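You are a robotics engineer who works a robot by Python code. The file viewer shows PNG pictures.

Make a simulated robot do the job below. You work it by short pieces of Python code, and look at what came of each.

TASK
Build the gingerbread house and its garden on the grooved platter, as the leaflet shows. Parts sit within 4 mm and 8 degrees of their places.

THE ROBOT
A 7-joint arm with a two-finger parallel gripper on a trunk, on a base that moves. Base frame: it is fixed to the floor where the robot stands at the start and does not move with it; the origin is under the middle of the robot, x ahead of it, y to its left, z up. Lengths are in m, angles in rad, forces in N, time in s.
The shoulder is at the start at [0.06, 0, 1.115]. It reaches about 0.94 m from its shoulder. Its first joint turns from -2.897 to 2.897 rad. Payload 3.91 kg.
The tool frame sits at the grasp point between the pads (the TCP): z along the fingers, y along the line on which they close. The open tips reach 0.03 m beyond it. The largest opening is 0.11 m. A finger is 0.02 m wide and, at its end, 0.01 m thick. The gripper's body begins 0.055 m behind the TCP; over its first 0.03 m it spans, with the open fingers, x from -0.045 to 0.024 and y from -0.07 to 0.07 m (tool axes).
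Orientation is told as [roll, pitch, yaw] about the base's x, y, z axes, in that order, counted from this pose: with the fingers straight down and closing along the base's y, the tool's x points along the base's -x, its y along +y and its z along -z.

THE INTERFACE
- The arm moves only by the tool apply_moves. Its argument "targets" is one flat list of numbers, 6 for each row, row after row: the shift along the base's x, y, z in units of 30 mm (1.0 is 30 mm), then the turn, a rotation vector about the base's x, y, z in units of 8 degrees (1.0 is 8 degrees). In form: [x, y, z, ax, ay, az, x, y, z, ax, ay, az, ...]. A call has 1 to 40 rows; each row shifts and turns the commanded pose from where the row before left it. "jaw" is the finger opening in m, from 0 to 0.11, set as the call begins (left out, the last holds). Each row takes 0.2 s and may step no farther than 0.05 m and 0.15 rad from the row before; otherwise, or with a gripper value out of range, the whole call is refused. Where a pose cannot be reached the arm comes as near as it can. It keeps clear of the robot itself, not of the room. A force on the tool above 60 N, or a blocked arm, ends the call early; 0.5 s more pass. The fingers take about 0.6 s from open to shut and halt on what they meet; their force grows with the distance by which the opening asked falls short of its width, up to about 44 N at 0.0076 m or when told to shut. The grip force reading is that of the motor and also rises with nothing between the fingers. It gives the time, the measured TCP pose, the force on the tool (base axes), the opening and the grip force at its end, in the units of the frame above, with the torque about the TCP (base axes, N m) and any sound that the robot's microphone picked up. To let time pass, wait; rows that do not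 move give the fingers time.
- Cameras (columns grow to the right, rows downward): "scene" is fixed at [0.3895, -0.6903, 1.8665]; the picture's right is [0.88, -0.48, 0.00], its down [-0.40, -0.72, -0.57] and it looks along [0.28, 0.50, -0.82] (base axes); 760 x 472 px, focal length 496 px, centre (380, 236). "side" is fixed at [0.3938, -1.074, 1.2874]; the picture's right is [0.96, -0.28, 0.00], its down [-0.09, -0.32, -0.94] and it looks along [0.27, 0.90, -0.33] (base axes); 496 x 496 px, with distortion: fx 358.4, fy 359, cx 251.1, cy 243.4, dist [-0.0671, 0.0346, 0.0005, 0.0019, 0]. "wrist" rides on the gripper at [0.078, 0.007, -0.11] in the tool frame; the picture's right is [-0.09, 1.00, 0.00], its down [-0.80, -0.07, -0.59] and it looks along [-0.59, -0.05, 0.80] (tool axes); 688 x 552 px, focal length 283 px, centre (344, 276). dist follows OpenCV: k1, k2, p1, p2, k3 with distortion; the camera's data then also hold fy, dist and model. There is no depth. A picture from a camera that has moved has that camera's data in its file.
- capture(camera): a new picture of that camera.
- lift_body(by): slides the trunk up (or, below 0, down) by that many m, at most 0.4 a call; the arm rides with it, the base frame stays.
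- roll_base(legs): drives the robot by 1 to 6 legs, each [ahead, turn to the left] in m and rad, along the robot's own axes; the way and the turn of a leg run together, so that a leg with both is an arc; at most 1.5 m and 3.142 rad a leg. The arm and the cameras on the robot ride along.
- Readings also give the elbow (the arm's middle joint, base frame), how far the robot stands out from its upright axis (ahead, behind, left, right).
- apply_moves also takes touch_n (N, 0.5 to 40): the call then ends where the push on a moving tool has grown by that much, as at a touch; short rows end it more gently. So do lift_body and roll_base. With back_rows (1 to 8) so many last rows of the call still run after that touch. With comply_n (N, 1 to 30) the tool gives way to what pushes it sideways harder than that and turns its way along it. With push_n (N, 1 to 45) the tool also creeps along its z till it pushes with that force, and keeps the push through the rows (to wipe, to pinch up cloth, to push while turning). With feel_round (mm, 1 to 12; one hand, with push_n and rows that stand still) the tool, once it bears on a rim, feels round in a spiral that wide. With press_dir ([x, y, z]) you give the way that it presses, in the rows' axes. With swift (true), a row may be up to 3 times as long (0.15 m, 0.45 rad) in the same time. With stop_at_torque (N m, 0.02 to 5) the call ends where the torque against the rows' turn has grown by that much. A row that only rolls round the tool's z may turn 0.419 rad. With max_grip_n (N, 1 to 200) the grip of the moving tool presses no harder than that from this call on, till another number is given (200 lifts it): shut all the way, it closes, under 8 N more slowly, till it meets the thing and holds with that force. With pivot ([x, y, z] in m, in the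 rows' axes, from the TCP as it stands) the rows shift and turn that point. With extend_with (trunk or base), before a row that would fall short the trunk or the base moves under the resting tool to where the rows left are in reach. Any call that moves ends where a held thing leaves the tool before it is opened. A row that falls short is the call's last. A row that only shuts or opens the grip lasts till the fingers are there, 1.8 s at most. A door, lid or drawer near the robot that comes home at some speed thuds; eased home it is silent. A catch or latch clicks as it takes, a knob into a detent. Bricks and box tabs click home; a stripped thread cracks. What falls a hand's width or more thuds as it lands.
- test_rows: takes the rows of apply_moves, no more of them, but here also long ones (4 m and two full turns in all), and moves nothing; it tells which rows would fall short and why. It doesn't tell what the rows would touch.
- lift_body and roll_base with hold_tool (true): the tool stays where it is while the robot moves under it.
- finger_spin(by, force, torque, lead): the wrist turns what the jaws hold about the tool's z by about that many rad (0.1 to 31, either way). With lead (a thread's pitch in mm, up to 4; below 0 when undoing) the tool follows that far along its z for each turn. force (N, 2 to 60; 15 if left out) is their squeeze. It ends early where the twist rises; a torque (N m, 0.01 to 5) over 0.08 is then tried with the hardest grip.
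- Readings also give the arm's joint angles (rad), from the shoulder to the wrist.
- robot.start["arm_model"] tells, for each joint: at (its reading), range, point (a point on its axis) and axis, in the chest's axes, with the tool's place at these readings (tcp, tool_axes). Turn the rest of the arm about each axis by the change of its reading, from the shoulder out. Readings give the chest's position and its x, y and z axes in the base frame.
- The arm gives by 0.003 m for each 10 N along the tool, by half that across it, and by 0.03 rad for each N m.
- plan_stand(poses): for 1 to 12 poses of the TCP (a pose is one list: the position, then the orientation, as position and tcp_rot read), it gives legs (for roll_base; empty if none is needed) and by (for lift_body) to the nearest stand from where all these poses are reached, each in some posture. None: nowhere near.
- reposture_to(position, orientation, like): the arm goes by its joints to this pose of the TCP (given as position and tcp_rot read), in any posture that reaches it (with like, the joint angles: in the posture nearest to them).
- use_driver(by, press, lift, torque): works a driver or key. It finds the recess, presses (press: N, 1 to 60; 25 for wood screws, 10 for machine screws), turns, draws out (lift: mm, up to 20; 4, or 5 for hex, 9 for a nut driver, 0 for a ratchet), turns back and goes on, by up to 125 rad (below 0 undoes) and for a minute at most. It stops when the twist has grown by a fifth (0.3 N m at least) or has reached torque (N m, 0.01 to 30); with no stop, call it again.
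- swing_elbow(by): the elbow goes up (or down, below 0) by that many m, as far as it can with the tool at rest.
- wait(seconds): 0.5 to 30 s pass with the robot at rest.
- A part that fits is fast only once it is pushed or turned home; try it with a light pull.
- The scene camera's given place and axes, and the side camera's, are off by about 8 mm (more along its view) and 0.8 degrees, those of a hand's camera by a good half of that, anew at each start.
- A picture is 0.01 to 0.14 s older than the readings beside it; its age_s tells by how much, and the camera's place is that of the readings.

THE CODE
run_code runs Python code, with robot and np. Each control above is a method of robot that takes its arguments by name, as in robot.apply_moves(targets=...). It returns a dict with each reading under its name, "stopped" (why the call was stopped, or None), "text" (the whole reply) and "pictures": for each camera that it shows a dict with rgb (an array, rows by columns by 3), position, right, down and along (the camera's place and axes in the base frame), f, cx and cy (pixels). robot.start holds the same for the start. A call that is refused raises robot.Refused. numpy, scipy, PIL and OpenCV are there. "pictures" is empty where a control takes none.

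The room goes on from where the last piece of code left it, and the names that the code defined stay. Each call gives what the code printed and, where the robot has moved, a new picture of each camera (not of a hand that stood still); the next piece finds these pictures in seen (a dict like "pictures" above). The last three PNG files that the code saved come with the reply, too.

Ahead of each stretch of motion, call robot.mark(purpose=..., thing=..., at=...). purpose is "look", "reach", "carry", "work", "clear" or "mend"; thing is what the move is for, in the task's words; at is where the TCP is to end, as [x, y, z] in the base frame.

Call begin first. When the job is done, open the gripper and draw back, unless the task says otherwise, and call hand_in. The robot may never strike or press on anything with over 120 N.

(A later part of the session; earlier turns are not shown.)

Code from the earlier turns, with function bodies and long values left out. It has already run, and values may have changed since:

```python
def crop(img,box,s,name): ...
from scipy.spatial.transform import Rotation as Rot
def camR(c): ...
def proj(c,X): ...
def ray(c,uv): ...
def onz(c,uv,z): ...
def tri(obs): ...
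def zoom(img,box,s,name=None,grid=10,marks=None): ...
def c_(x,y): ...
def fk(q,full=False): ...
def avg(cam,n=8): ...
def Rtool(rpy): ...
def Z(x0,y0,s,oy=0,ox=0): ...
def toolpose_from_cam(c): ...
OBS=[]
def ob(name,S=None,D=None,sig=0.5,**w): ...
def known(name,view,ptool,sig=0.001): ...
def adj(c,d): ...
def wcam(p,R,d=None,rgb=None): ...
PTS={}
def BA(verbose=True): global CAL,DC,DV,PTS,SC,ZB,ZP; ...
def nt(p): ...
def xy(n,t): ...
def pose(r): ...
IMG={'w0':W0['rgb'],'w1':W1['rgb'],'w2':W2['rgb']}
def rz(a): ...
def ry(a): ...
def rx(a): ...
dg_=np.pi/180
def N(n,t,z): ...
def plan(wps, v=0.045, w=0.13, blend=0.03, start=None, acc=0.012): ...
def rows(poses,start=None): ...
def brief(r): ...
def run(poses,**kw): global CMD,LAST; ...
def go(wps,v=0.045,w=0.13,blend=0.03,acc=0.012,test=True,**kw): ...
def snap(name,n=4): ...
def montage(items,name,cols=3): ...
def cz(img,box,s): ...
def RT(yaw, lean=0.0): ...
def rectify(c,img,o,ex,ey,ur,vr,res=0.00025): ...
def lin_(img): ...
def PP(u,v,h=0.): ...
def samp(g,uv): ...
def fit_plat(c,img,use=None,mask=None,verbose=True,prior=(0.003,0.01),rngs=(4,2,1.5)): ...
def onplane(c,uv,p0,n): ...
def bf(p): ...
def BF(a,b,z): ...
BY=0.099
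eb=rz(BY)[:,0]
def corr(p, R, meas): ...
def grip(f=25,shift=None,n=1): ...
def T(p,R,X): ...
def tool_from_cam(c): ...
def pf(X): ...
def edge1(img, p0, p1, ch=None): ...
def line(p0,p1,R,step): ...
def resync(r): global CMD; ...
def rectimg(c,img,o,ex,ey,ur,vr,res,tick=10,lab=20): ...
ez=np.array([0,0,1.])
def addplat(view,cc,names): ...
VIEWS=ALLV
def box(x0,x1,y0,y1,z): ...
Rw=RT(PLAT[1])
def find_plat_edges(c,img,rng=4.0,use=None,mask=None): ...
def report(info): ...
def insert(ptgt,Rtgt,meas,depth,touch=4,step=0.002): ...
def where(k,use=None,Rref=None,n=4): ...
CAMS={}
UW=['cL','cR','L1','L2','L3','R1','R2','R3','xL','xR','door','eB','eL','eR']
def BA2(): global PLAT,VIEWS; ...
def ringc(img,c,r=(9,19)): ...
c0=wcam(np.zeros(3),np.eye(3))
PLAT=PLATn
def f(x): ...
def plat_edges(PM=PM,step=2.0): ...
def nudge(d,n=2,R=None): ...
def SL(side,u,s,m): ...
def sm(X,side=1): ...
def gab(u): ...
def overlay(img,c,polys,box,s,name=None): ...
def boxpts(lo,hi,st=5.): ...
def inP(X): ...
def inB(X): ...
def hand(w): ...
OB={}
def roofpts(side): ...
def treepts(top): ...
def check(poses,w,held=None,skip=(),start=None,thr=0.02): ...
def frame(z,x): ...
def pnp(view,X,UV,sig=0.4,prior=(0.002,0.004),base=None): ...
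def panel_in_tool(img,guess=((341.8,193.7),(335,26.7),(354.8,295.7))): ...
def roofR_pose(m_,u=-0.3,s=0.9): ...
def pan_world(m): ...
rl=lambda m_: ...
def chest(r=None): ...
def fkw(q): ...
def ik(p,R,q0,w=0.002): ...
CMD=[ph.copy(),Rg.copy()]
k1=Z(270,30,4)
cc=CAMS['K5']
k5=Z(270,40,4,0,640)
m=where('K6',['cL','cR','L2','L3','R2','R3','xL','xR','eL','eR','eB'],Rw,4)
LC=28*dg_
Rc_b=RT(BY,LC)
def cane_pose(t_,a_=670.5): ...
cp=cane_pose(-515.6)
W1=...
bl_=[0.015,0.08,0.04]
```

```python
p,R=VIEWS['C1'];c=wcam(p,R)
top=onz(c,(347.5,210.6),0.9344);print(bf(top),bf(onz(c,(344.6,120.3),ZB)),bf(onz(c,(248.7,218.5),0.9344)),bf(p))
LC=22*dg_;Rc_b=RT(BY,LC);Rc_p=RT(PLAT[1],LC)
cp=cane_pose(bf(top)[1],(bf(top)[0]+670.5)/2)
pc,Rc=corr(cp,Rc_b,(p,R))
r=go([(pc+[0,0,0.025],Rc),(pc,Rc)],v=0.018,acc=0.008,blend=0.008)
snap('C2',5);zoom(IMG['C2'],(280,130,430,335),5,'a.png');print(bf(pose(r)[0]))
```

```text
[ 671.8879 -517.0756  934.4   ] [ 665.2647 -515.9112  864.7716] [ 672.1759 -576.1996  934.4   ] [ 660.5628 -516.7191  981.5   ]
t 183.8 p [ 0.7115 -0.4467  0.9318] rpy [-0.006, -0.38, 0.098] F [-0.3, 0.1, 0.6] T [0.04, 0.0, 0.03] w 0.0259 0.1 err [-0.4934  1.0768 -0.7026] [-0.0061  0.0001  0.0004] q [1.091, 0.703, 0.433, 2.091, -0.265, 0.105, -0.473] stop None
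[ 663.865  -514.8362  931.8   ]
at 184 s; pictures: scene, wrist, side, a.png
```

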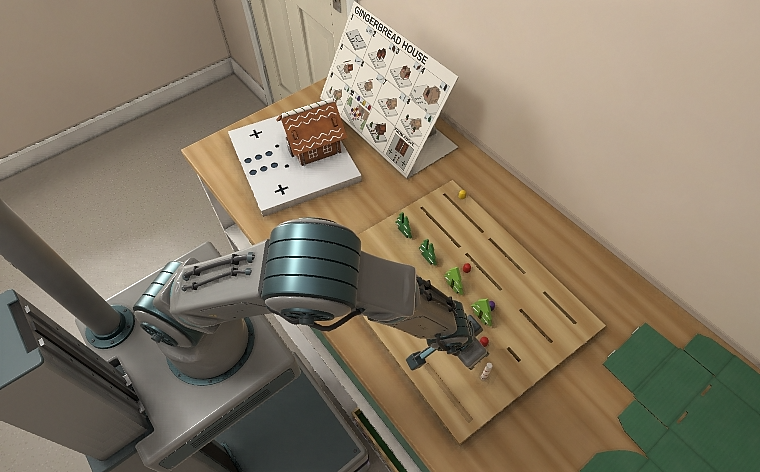

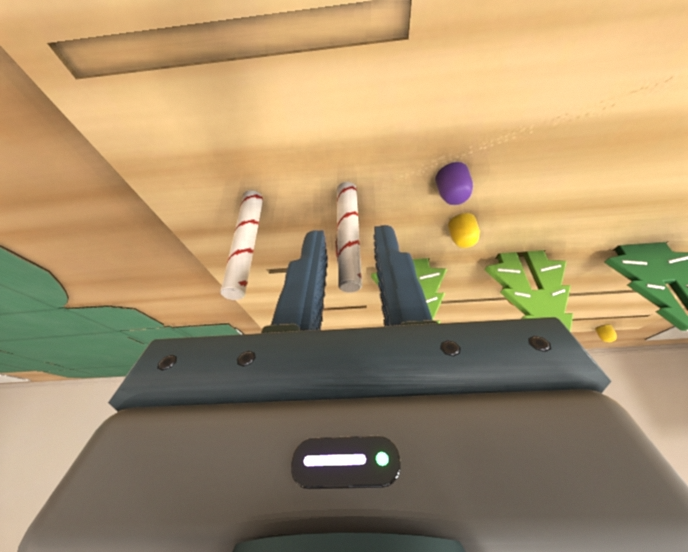

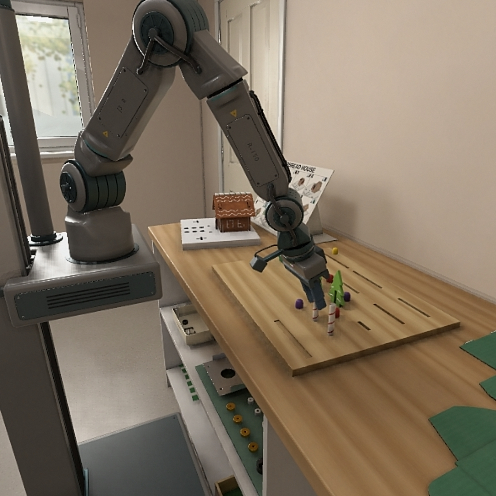

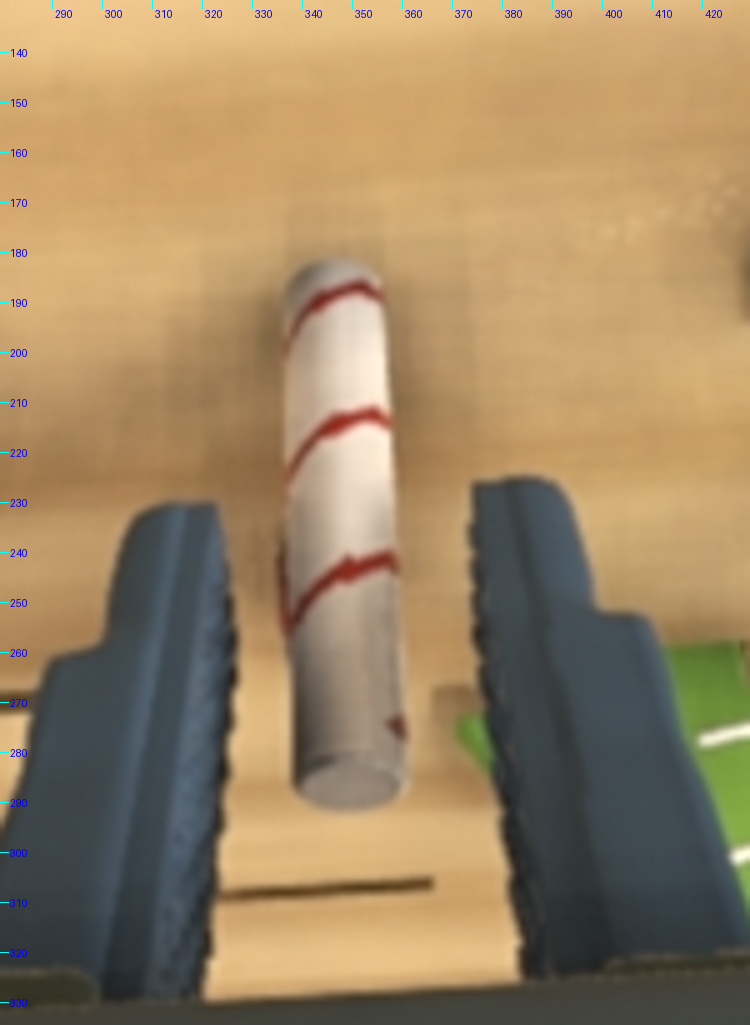

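```python
p,R=VIEWS['C2'];c=wcam(p,R)
tp=(onz(c,(349.3,286.3),0.9344)-p)@R;print(tp*1000)
r=grip(20,CMD[1][:,1]*tp[1],n=5)
snap('C3',4);pC3=pose(r)
if 0.009<r['width']<0.014:
    robot.mark(purpose="carry",thing="first candy cane",at=list(PP(-102.5,42,61)))
    ph=PP(-104,42,91)
    W2=[(CMD[0]+[0,0,0.045],CMD[1]),(CMD[0]+[-0.02,0.08,0.115],CMD[1]),(PP(-135,-110,160),RT(PLAT[1],LC)),(ph+[-0.012,0,0.035],Rc_p),(ph,Rc_p)]
    CANE=(inB(boxpts((665,-521,853),(676,-510,934),4))-pC3[0])@pC3[1]*1000;bl_=[0.02,0.05,0.08,0.02]
    del OB['cane1']
    check(plan(W2,blend=bl_,v=0.04,acc=0.008),12,CANE,skip=['board'])
    r=go(W2,blend=bl_,v=0.04,acc=0.008)
    UC=['cL','cR','L1','L2','L3','R1','R2','R3','xL','xR','eL','eR']
    m=where('C5',UC,Rc_p,6);montage([zoom(IMG[k],(290,130,410,335),5) for k in('C3','C5')],'a.png',2)
    zoom(IMG['C3'],(30,0,430,110),3,'b.png')
```

```text
[-6.7128 -1.0445 -0.1123]
t 184.8 p [ 0.7112 -0.4481  0.9333] rpy [-0.004, -0.382, 0.098] F [-0.4, 0.3, -1.1] T [0.04, 0.02, 0.01] w 0.0113 17.2 err [-0.8929  0.7165  0.7979] [-0.0041 -0.0017  0.0011] q [1.096, 0.707, 0.44, 2.084, -0.265, 0.11, -0.476] stop None
   ['mean force: [-0.26, 0.72, 0.2]']
clearances <20mm: {'door': (np.float64(18.9), 'row 28/28', array([-10., -16.,  30.])), 'platter': (np.float64(10.7), 'row 28/28', array([22.,  3., 78.])), 'roofL': (np.float64(9.0), 'row 28/28', array([-10.,  16.,  30.]))}
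t 191.0 p [0.6016 0.3151 0.9666] rpy [0.001, -0.389, -0.078] F [0.2, -0.1, -0.2] T [-0.01, -0.03, 0.02] w 0.0111 20.8 err [-1.2574 -0.7515  0.3741] [ 0.0005 -0.0051  0.002 ] q [-0.958, 0.871, 0.031, 1.457, -0.581, 0.759, 1.63] stop None
C5 n 398 mad 0.08 d [-0.4343  0.3815 -0.402 ] tool in platter [-105.5866   41.2135   91.1071] [ 0.0001 -0.0062 -0.0003]
at 191 s; pictures: scene, wrist, side, a.png, b.png
```

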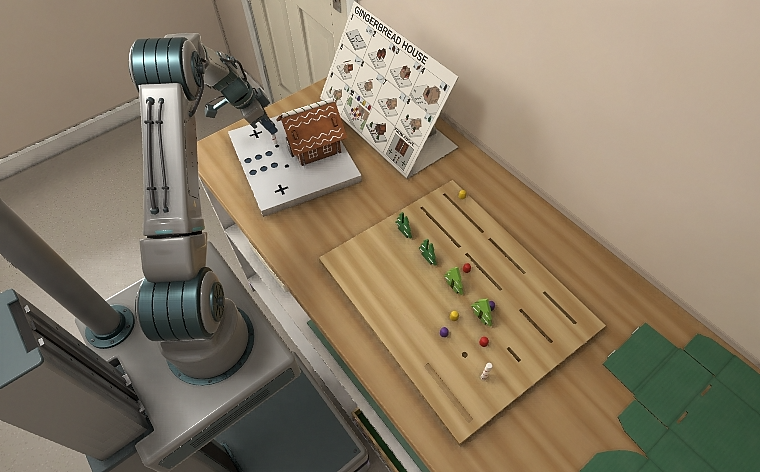

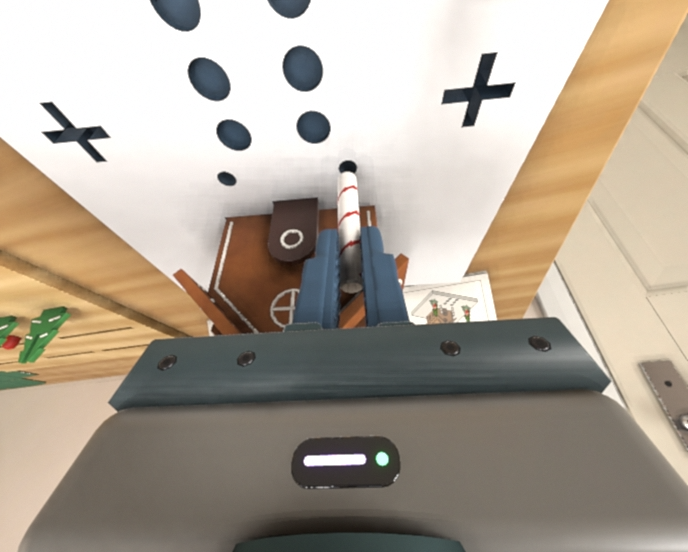

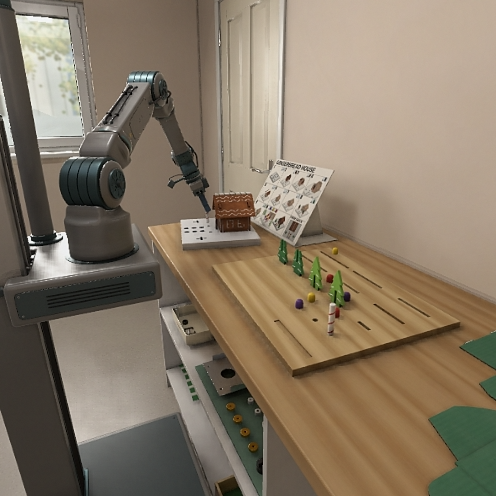

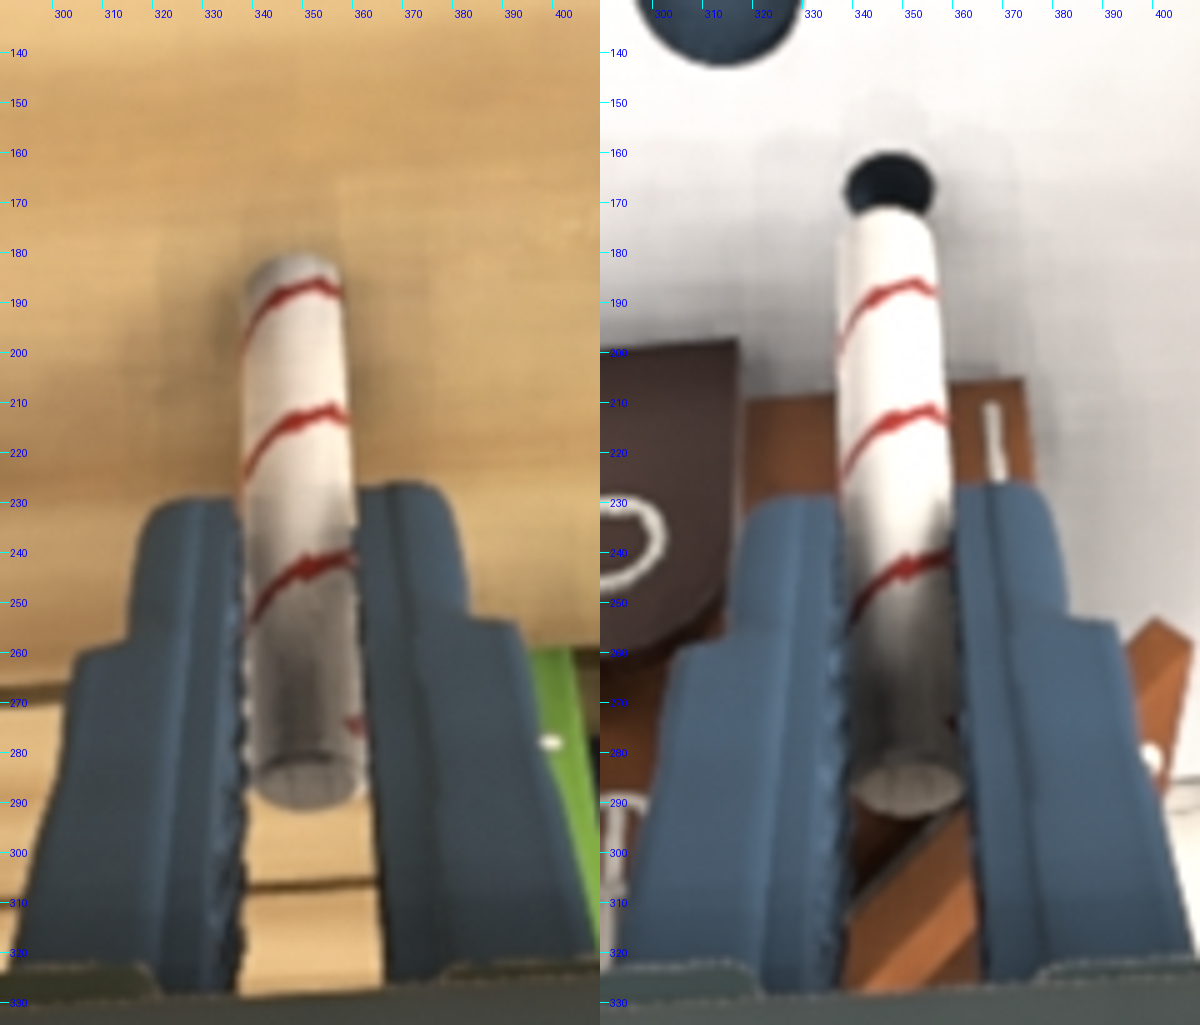

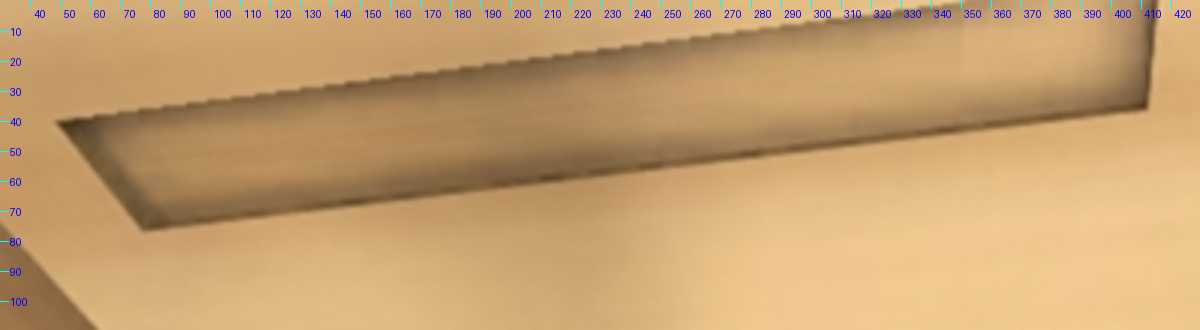

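```python
montage([zoom(IMG['K1'],(535,140,595,200),8,grid=5),zoom(IMG['K1'],(490,265,550,325),8,grid=5),zoom(IMG['C3'],(205,262,265,322),8,grid=5),zoom(IMG['C1'],(220,190,280,250),8,grid=5)],'a.png',2)
```

```text
at 191 s; pictures: a.png
```

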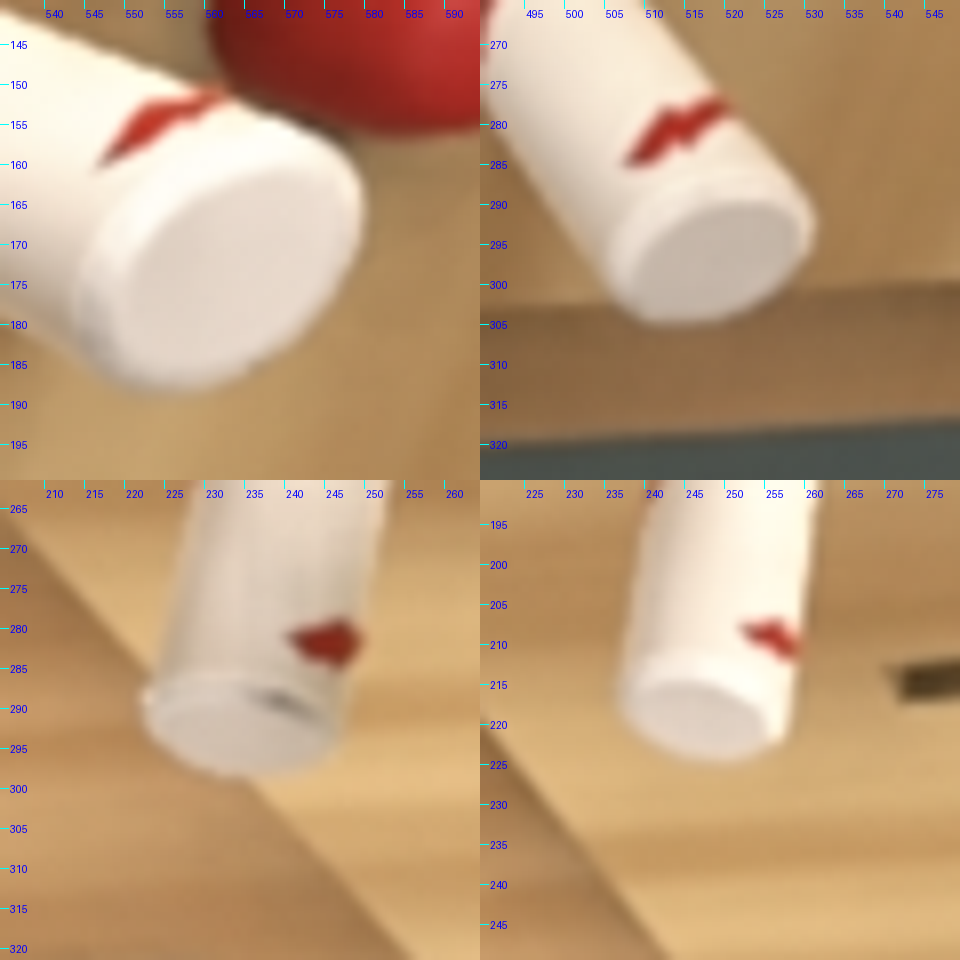

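```python
OBS[:]=[o for o in OBS if not(o[2] in('cane1','cane2') and o[1] in('A1','D1','G1'))]
ob('cane1',K1=(564.3,173.7),C1=(347.5,210.6),C2=(349.3,286.3),sig=.4);ob('cane2',K1=(518.5,297),C1=(246.3,219.2),C3=(233.7,293.4),sig=.4)
ob('cane1b',C3=(350.6,286.5),K1=(564.3,173.7),sig=.5)
ob('B_rod_hi',K1=k1(340,225),C3=(408.3,36),sig=.4);ob('B_rod_lo',C3=(73.7,76.2),C2=(75.5,79),sig=1.0);ob('B_rod_hi',C2=(409,38.5),sig=1.0)
ob('B_wF_hi',C3=(367.5,305.6),C2=(366,306),C1=(361.8,252.4),sig=.6);ob('B_wF_lo',C1=(285,257.4),sig=.6);ob('B_door_f',C1=(307.3,209.6),K1=(608.8,194.7),sig=.8)
addplat('C5',CAMS['C5'],['P_cR','P_cL','P_R2','P_L2','P_xL','P_xR']);addplat('D5',fit_plat(wcam(*VIEWS['D5']),IMG['D5'],use=UW,rngs=(5,2,1.5),verbose=False)[0],['P_cR','P_cL','P_R2','P_L2','P_xL','P_xR'])
x=BA2();c0=wcam(np.zeros(3),np.eye(3));PLAT=[x[:3],x[3]]
for n in('cane1','cane1b','cane2','B_rod_hi','B_rod_lo'): print(n,bf(PTS[n]))
p3,R3=DV['C3'];print(bf(p3),bf(VIEWS['C3'][0]),Rot.from_matrix(R3@Rc_b.T).as_rotvec());c=wcam(p3,R3)
print('base front',bf(onz(c,(348,180.2),ZB)))
```

```text
cal [[-0.0054 -0.0118  0.0139 -0.0007  0.0164 -0.0135]
 [-0.0007  0.0037 -0.003   0.0048  0.0009  0.0057]
 [ 0.0014 -0.0013  0.0015  0.0111 -0.0002  0.0011]] ZP,ZB 0.8752958878681142 0.8651436731781434 cost 67.87698383010026
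  big W K1 B_door_f [-1.8022 -0.1669]
plat [ 0.7035  0.2658  0.8753 -0.08  ] 6.0994721007068264e-05
cane1 [ 671.2618 -516.3378  934.4138]
cane1b [ 670.5052 -516.039   935.6235]
cane2 [ 669.9391 -575.4864  935.8567]
B_rod_hi [ 596.8664 -485.6618  865.3426]
B_rod_lo [ 597.3436 -627.8649  865.1431]
[ 663.3966 -515.8676  933.388 ] [ 663.4281 -516.1997  933.3   ] [-0.0037  0.0017 -0.0032]
base front [ 664.5558 -514.9587  865.1437]
at 191 s; pictures: none, as the robot has not moved
```

```python
def cane_tip(img,p3,R3,a_axis,g=(347,170.8)):
    e=edge1(img,(g[0],g[1]-4),(g[0],g[1]+4));na=R3.T@eb;up=R3.T@ez;off=a_axis/1000-p3@eb
    rim=onplane(c0,e,na*(off-0.005),na)
    ys=[]
    for y in (212+5,222):
        l=edge1(img,(333,y),(341,y));r_=edge1(img,(355,y),(363,y));ys.append(onplane(c0,(l+r_)/2,na*off,na))
    tip=rim+na*0.005-up*0.0005;print('rim',e,'mid',np.array(ys)*1000)
    return tip,up,ys
tip,up,ys=cane_tip(IMG['C5'],p3,R3,670.25);print(tip*1000,tip@up)
I=IMG['C5']
for y in (175,178,182): print(y,edge1(I,(333,y),(341,y)),edge1(I,(352,y),(361,y)))
na=R3.T@eb;off=0.67025-p3@eb
tip[1]=onplane(c0,(346.7,178),na*off,na)[1];print(tip*1000)
cc,info=fit_plat(wcam(*VIEWS['C5']),IMG['C5'],use=UC,rngs=(5,2,1.5));m=tool_from_cam(cc)
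print('tip in platter',pf(m[0]+m[1]@tip))
Rt_=rz(PLAT[1]-BY)@R3
pc,Rc=corr(PP(-95,42,3)-Rt_@tip,Rt_,m)
r=run(line(CMD[0],pc,Rc,0.003))
m=where('C6',UC,Rt_);e=pf(m[0]+m[1]@tip)[0];print('tip',e)
zoom(IMG['C6'],(310,140,390,220),8,'a.png')
```

```text
rim [347.     170.9828] mid [[ 9.9061  0.0396 43.056 ]
 [ 8.474  -0.0136 39.4904]]
[22.7826  0.7993 75.1122] -0.07819406620051814
175 [340.5343 175.    ] [354.7714 175.    ]
178 [336.8674 178.    ] [356.0535 178.    ]
182 [336.941 182.   ] [356.6264 182.    ]
[22.7826  0.1879 75.1122]
platter fit n 398 mad px 0.079 dpos mm [-0.2282  0.3355 -0.425 ] drot [-0.001  -0.0014 -0.0019] bias -0.4 ['L1', 'L2', 'L3', 'R1', 'R2', 'R3', 'cL', 'cR', 'eL', 'eR', 'xL', 'xR']
tip in platter [[-98.1045  41.2393  12.9146]]
t 192.2 p [0.6055 0.3162 0.9578] rpy [-0.006, -0.379, -0.078] F [0.0, -0.2, -0.7] T [0.01, 0.0, 0.0] w 0.0111 21.2 err [-1.2036 -0.4168  1.4271] [-0.0022 -0.0034  0.0031] q [-0.946, 0.895, 0.038, 1.435, -0.574, 0.759, 1.614] stop None
C6 n 382 mad 0.09 d [ 0.1708  0.2398 -1.044 ] tool in platter [-101.5026   42.8301   81.4558] [-0.0007  0.0029  0.0038]
tip [-94.8724  42.6688   3.2449]
at 192 s; pictures: scene, wrist, side, a.png
```

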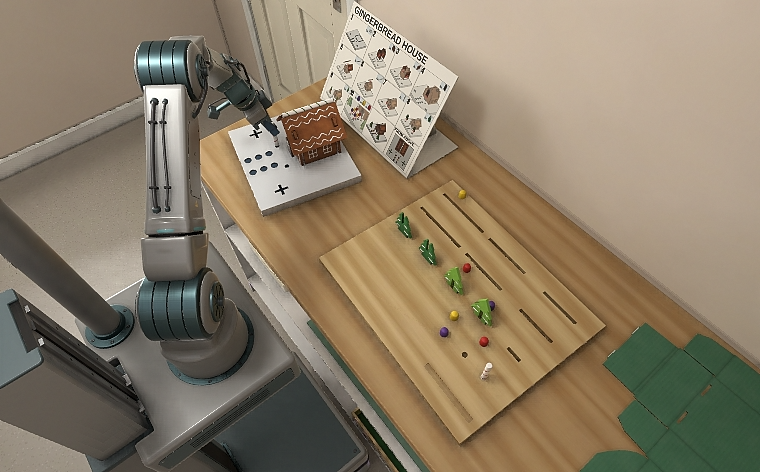

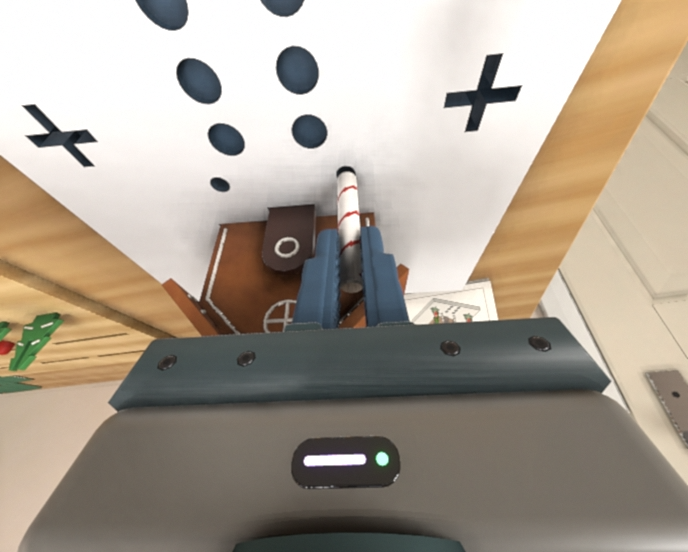

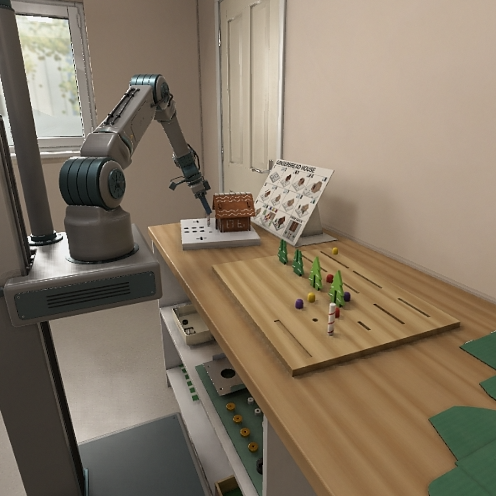

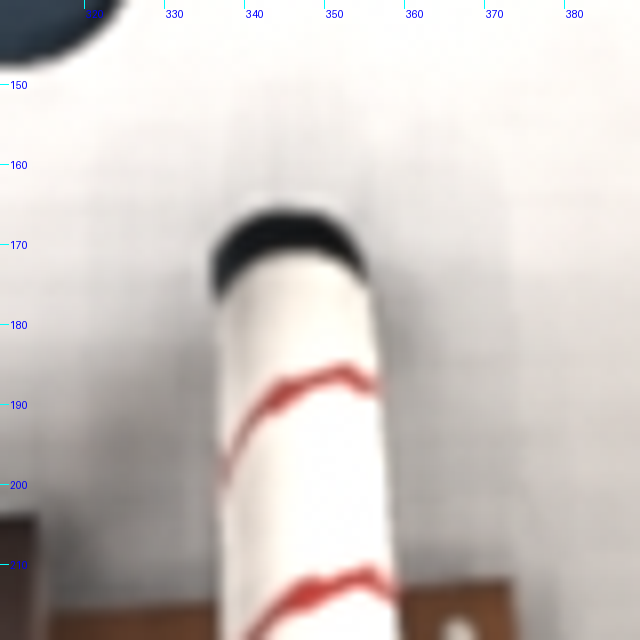

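```python
def final(e,tgt,depth,touch=4,step=0.002):
    d=rz(PLAT[1])@np.array([tgt[0]-e[0],tgt[1]-e[1],0])/1000
    p1=CMD[0]+d-[0,0,0.0005]
    return run([(p1,CMD[1])]+line(p1,p1-[0,0,depth],CMD[1],step),touch_n=touch)
r=final(e,(-95,42),0.026)
m=where('C7',UC,Rt_);e=pf(m[0]+m[1]@tip)[0];print('tip',e)
zoom(IMG['C7'],(290,150,410,335),5,'a.png')
```

```text
t 195.3 p [0.6053 0.317  0.9362] rpy [-0.006, -0.377, -0.078] F [-1.3, -0.3, 1.7] T [0.01, 0.03, -0.04] w 0.0111 21.0 err [0. 0. 0.] [0. 0. 0.] q [-0.939, 0.93, 0.049, 1.431, -0.604, 0.738, 1.646] stop stopped in row 13: the force on the tool changed by as much as was asked; the commanded pose now lies on the row's line, as far along as the tool got
   ["stopped in row 13: the force on the tool changed by as much as was asked; the commanded pose now lies on the row's line, as far along as the tool got"]
C7 n 388 mad 0.09 d [ 0.3625 -0.5579  0.4167] tool in platter [-101.4538   42.7921   61.4109] [-0.0008  0.0041  0.0035]
tip [-94.916   42.6154 -16.8077]
at 195 s; pictures: scene, wrist, side, a.png
```

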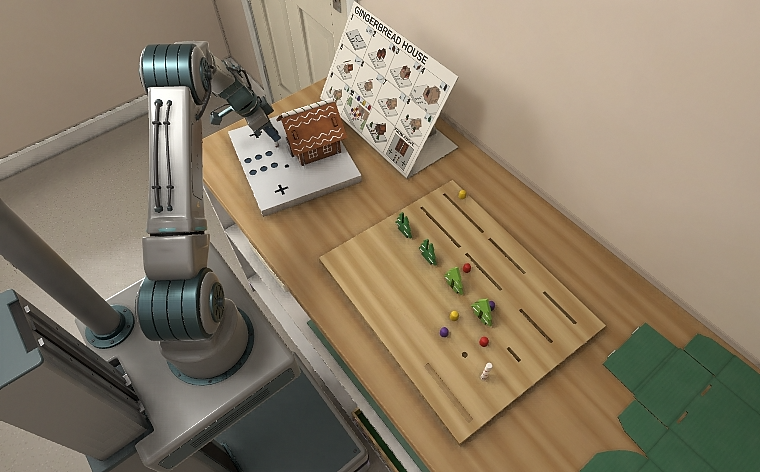

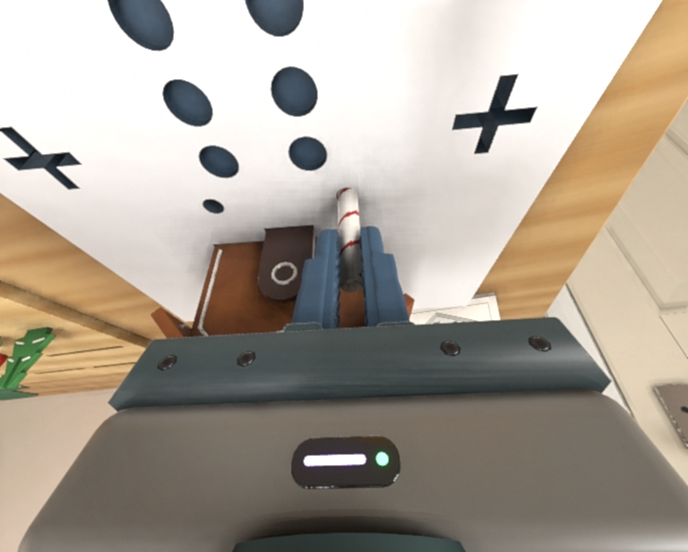

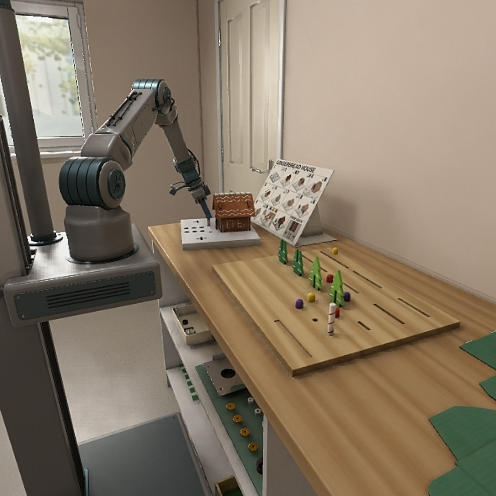

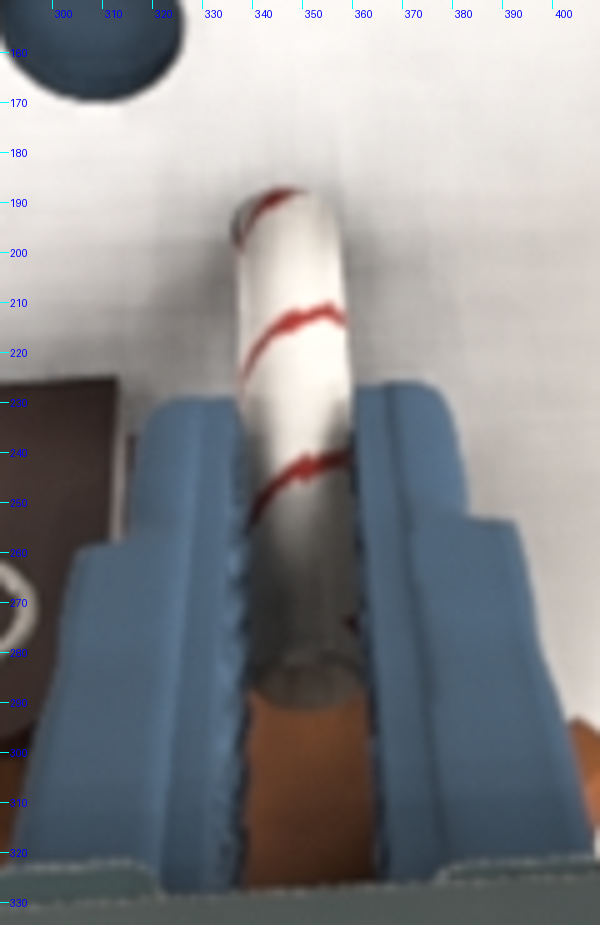

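```python
robot.mark(purpose="clear",thing="first candy cane",at=list(CMD[0]-CMD[1][:,2]*0.06))
r=run([(CMD[0],CMD[1])]*2,jaw=0.028)
OB['caneL']=inP(boxpts((-100.5,36.5,0),(-89.5,47.5,64),4))
cp=cane_pose(-575.6,670.2)
W1=[(CMD[0]-CMD[1][:,2]*0.07,CMD[1]),(PP(-140,-150,150),RT(PLAT[1]+0.03,LC)),(cp+[-0.005,0.06,0.09],Rc_b),(cp+[0,0,0.04],Rc_b),(cp,Rc_b)]
bl_=[0.025,0.1,0.03,0.015]
check(plan(W1,blend=bl_,acc=0.009),28)
robot.mark(purpose="reach",thing="second candy cane",at=list(cp))
r=go(W1,blend=bl_,acc=0.009)
snap('E2',5);zoom(IMG['E2'],(280,130,430,335),5,'a.png');print(bf(pose(r)[0]))
```

```text
t 196.0 p [0.6054 0.3172 0.936 ] rpy [-0.006, -0.378, -0.078] F [-0.2, -0.6, 0.4] T [-0.02, -0.01, 0.02] w 0.028 0.0 err [ 0.1  0.2 -0.2] [-0.0001 -0.001  -0.    ] q [-0.939, 0.932, 0.049, 1.429, -0.604, 0.738, 1.646] stop None
   ['mean force: [-0.47, -0.1, 0.18]']
clearances <20mm: {'door': (np.float64(11.4), 'row 1/27', array([-10., -24.,  30.])), 'roofL': (np.float64(13.6), 'row 1/27', array([-11.,  26.,  10.])), 'cane2': (np.float64(6.6), 'row 25/27', array([ 10., -14.,  30.])), 'roofR': (np.float64(19.8), 'row 1/27', array([-30., -47., -55.])), 'rod': (np.float64(13.6), 'row 1/27', array([-57., -25., -62.])), 'caneL': (np.float64(7.3), 'row 2/27', array([ -6., -14.,  10.]))}
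t 202.2 p [ 0.7178 -0.5074  0.9356] rpy [0.004, -0.388, 0.09] F [-0.1, -0.5, 0.0] T [-0.01, 0.01, 0.01] w 0.028 0.1 err [ 1.4457 -0.1194  0.6563] [ 0.0041 -0.0037 -0.0075] q [1.288, 0.799, 0.579, 1.95, -0.497, 0.241, -0.379] stop None
[ 664.1347 -575.8617  935.6   ]
at 202 s; pictures: scene, wrist, side, a.png
```

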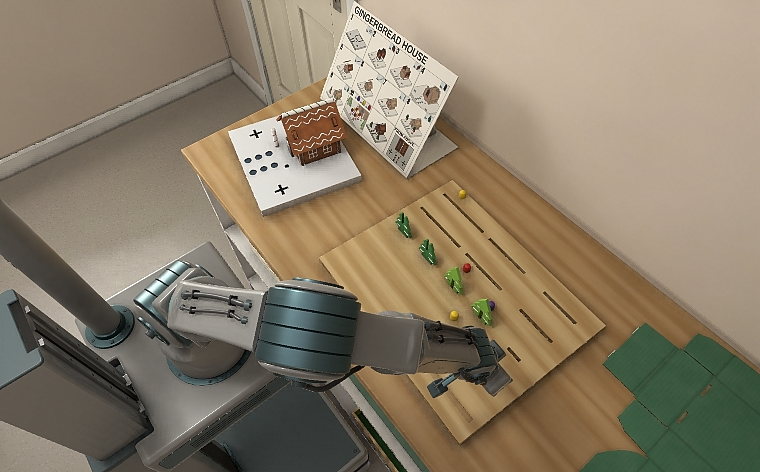

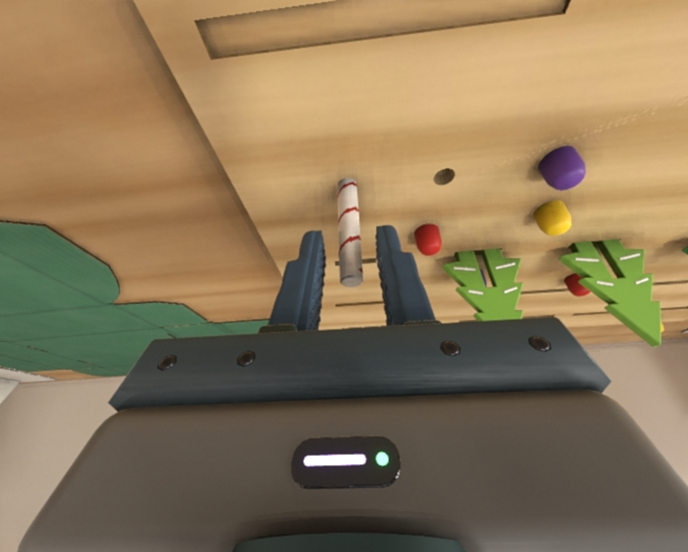

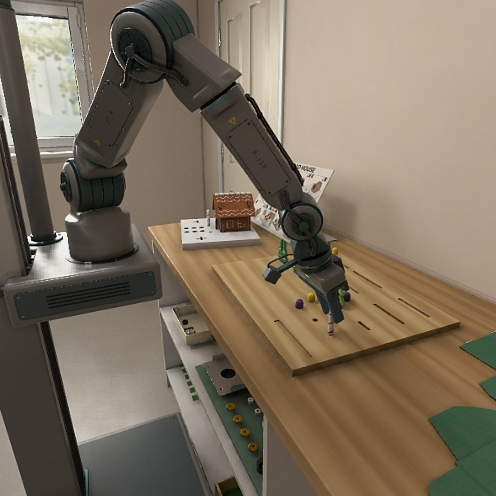

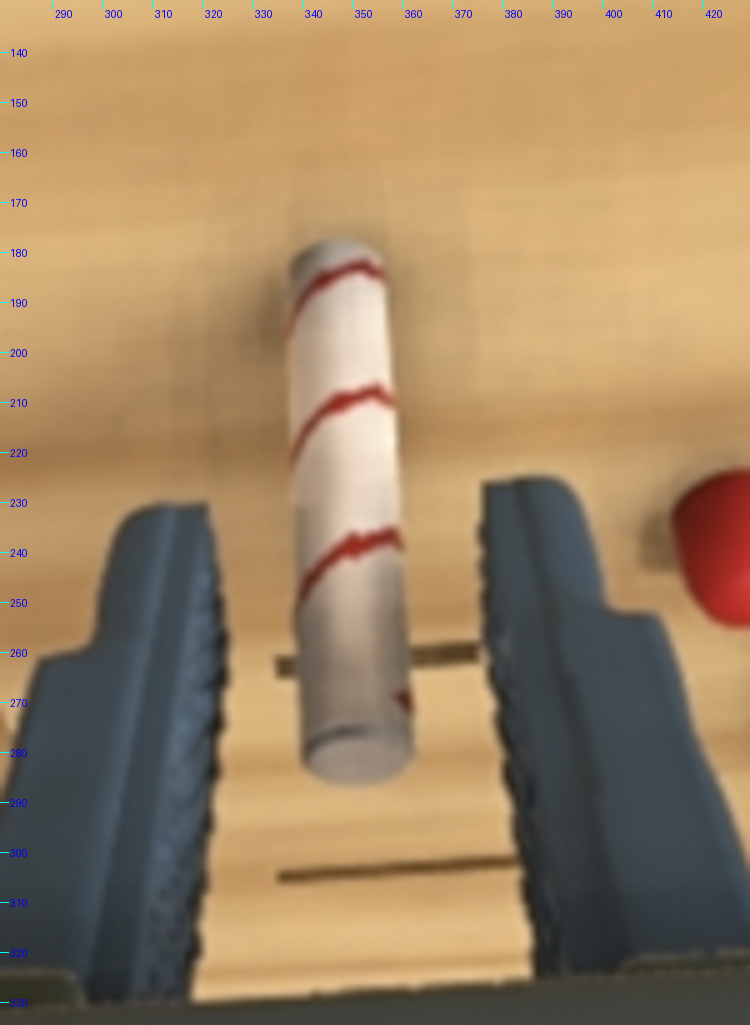

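```python
r=grip(20,None,n=4)
snap('E3',4);pE3=pose(r)
if 0.009<r['width']<0.014:
    robot.mark(purpose="carry",thing="second candy cane",at=list(PP(-101.5,-42,63)))
    ph=PP(-102.5,-42,91)
    W2=[(CMD[0]+[0,0,0.045],CMD[1]),(CMD[0]+[-0.03,0.08,0.105],CMD[1]),(PP(-130,-150,145),RT(PLAT[1],LC)),(ph+[-0.012,0,0.03],Rc_p),(ph,Rc_p)]
    CANE=(inB(boxpts((665,-581,853),(676,-570,934),4))-pE3[0])@pE3[1]*1000;bl_=[0.02,0.05,0.08,0.02]
    del OB['cane2']
    check(plan(W2,blend=bl_,v=0.04,acc=0.008),12,CANE,skip=['board'])
    r=go(W2,blend=bl_,v=0.04,acc=0.008)
    m=where('E5',UC,Rc_p,6);montage([zoom(IMG[k],(290,130,410,335),5) for k in('E3','E5')],'a.png',2)
    montage([zoom(IMG['E3'],(180,0,600,80),3),zoom(IMG['E3'],(420,155,470,195),6)],'b.png',1)
```

```text
t 204.2 p [ 0.718  -0.5078  0.9355] rpy [0.004, -0.387, 0.1] F [-0.6, -0.3, 0.7] T [-0.03, 0.01, -0.02] w 0.0111 19.2 err [ 1.6457 -0.5194  0.5563] [ 0.004  -0.0026  0.0025] q [1.293, 0.805, 0.586, 1.948, -0.501, 0.246, -0.387] stop None
   ['mean force: [0.12, 0.11, 0.18]']
clearances <20mm: {'door': (np.float64(17.7), 'row 27/27', array([-10.,  16.,  30.])), 'platter': (np.float64(8.6), 'row 27/27', array([24.,  2., 79.])), 'roofR': (np.float64(7.4), 'row 27/27', array([-10., -16.,  30.]))}
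t 210.2 p [0.6001 0.2314 0.9658] rpy [0.002, -0.381, -0.08] F [-0.3, 0.2, -0.4] T [0.0, -0.01, 0.0] w 0.0111 18.9 err [ 2.1768 -0.728  -0.5009] [0.0021 0.0028 0.0004] q [-0.799, 0.726, 0.152, 1.773, -0.806, 0.641, 1.799] stop None
E5 n 363 mad 0.09 d [-1.2578  0.7844  1.1335] tool in platter [-101.4724  -41.7817   91.8129] [0.0033 0.0011 0.0003]
at 210 s; pictures: scene, wrist, side, a.png, b.png
```

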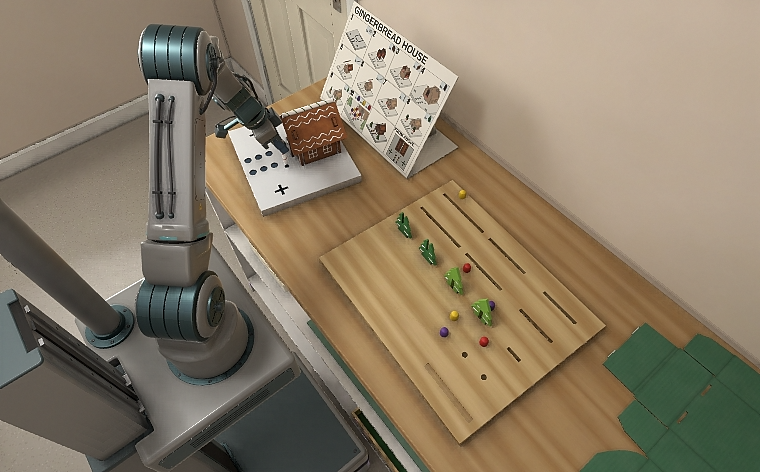

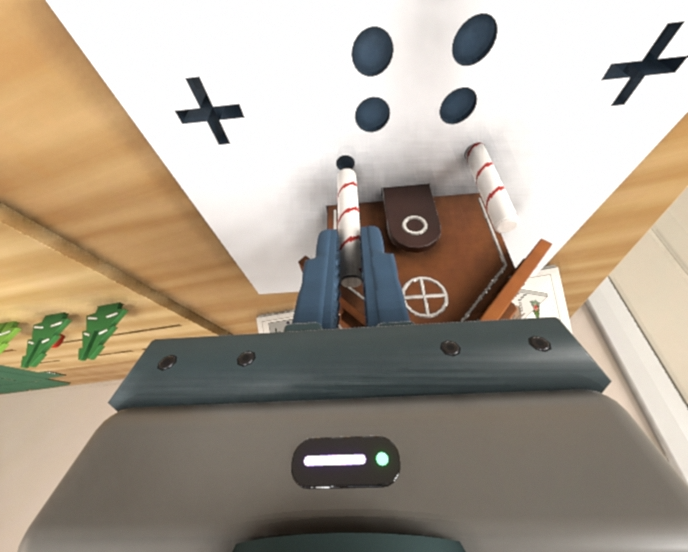

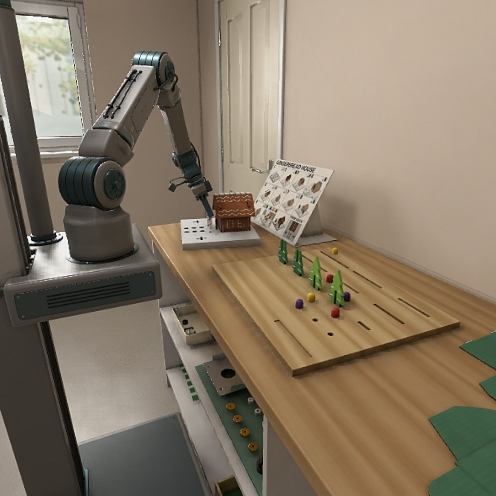

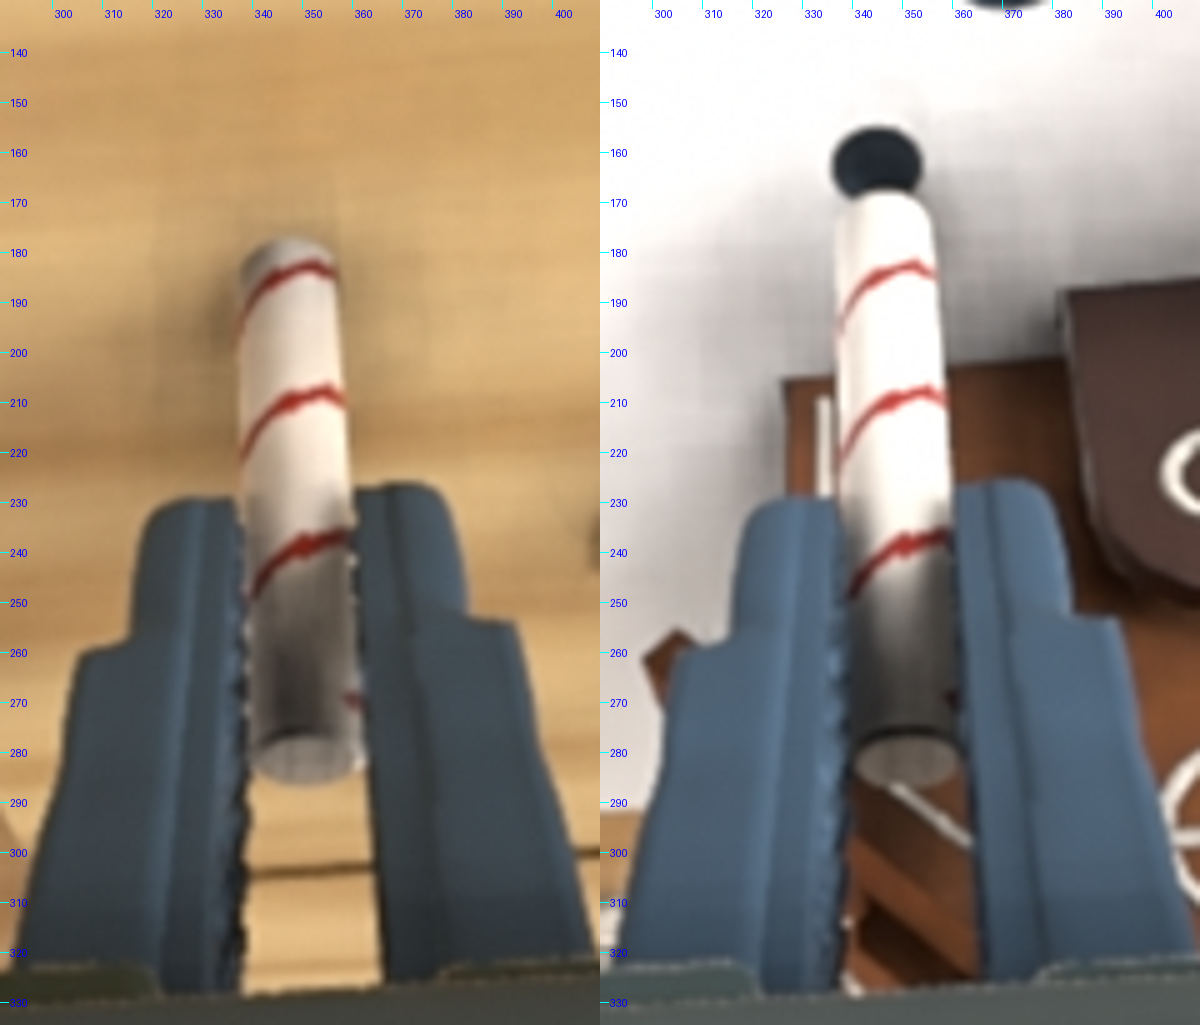

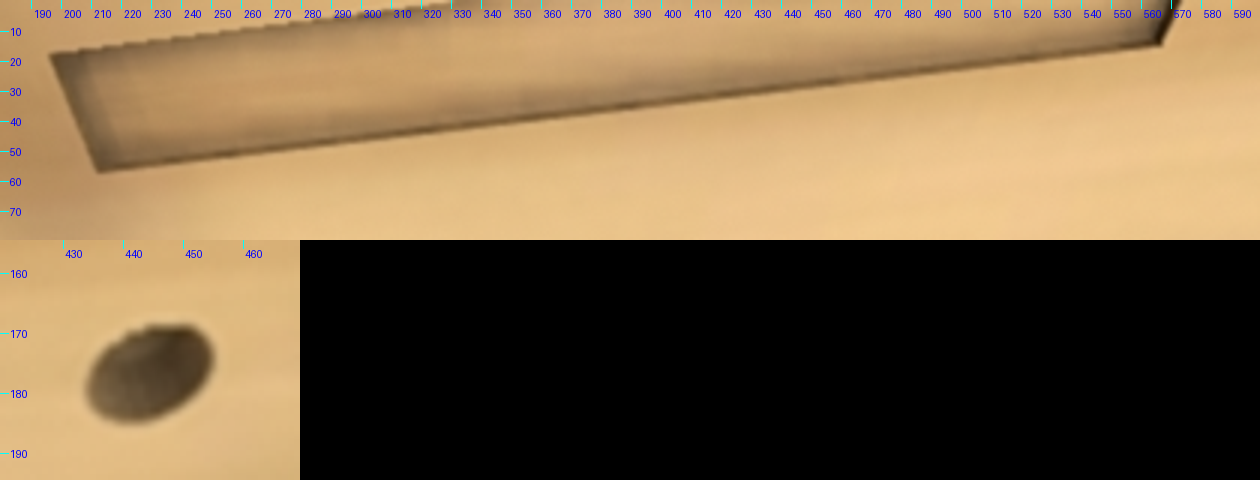

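```python
XB=[BF(670.3,-575.5,935.6),BF(664.6,-575.2,865.1),PTS['B_rod_hi'],PTS['B_rod_lo'],BF(670.3,-515.6,865.1)]
p3,R3=pnp('E3',XB,np.array([(350.7,281.3),(347.5,176.8),(567,14.7),(211.8,57),(444.5,176.5)]),sig=0.5,prior=(0.0008,0.003))
print(bf(p3))
tip,up,ys=cane_tip(IMG['E5'],p3,R3,670.25,(346.7,167.6));na=R3.T@eb;off=0.67025-p3@eb
l=edge1(IMG['E5'],(333,177),(341,177));r_=edge1(IMG['E5'],(352,177),(361,177));tip[1]=onplane(c0,(l+r_)/2,na*off,na)[1];print(tip*1000,tip@up)
m=tool_from_cam(CAMS['E5']);print('tip in platter',pf(m[0]+m[1]@tip))
Rt_=rz(PLAT[1]-BY)@R3
pc,Rc=corr(PP(-95,-42,3)-Rt_@tip,Rt_,m)
r=run(line(CMD[0],pc,Rc,0.003))
m=where('E6',UC,Rt_);e=pf(m[0]+m[1]@tip)[0];print('tip',e)
if np.hypot(e[0]+95,e[1]+42)<1.6:
    r=final(e,(-95,-42),0.025)
    m=where('E7',UC,Rt_);e=pf(m[0]+m[1]@tip)[0];print('tip',e)
zoom(seen['wrist']['rgb'] if 'E7' not in IMG else IMG['E7'],(290,150,410,335),5,'a.png')
```

```text
pnp d [-0.8521  0.1243  0.4003] [-0.0078 -0.0005 -0.0004] res [ 1.36    0.1795  0.3338  0.1032 -0.7691  0.3613 -1.0602 -0.5636  0.7967 -0.0981]
[ 663.4586 -576.0716  935.9003]
rim [346.7    167.8036] mid [[10.1055 -0.9974 42.8168]
 [ 8.6401 -0.4369 39.2215]]
[24.1356 -0.0766 77.2791] -0.08067395704903098
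tip in platter [[-95.0094 -41.5984  11.111 ]]
t 211.1 p [0.5988 0.2314 0.9597] rpy [-0.012, -0.392, -0.077] F [-0.5, 0.3, 0.3] T [0.01, -0.02, -0.03] w 0.0111 19.8 err [ 1.1822 -0.9313  1.538 ] [-0.0041 -0.0037 -0.0034] q [-0.817, 0.742, 0.136, 1.772, -0.82, 0.641, 1.817] stop None
E6 n 335 mad 0.07 d [-0.297  -0.4632 -0.1866] tool in platter [-101.858   -42.8468   84.1356] [-0.0067 -0.0042 -0.0015]
tip [-94.6881 -43.7676   3.4986]
at 211 s; pictures: scene, wrist, side, a.png
```

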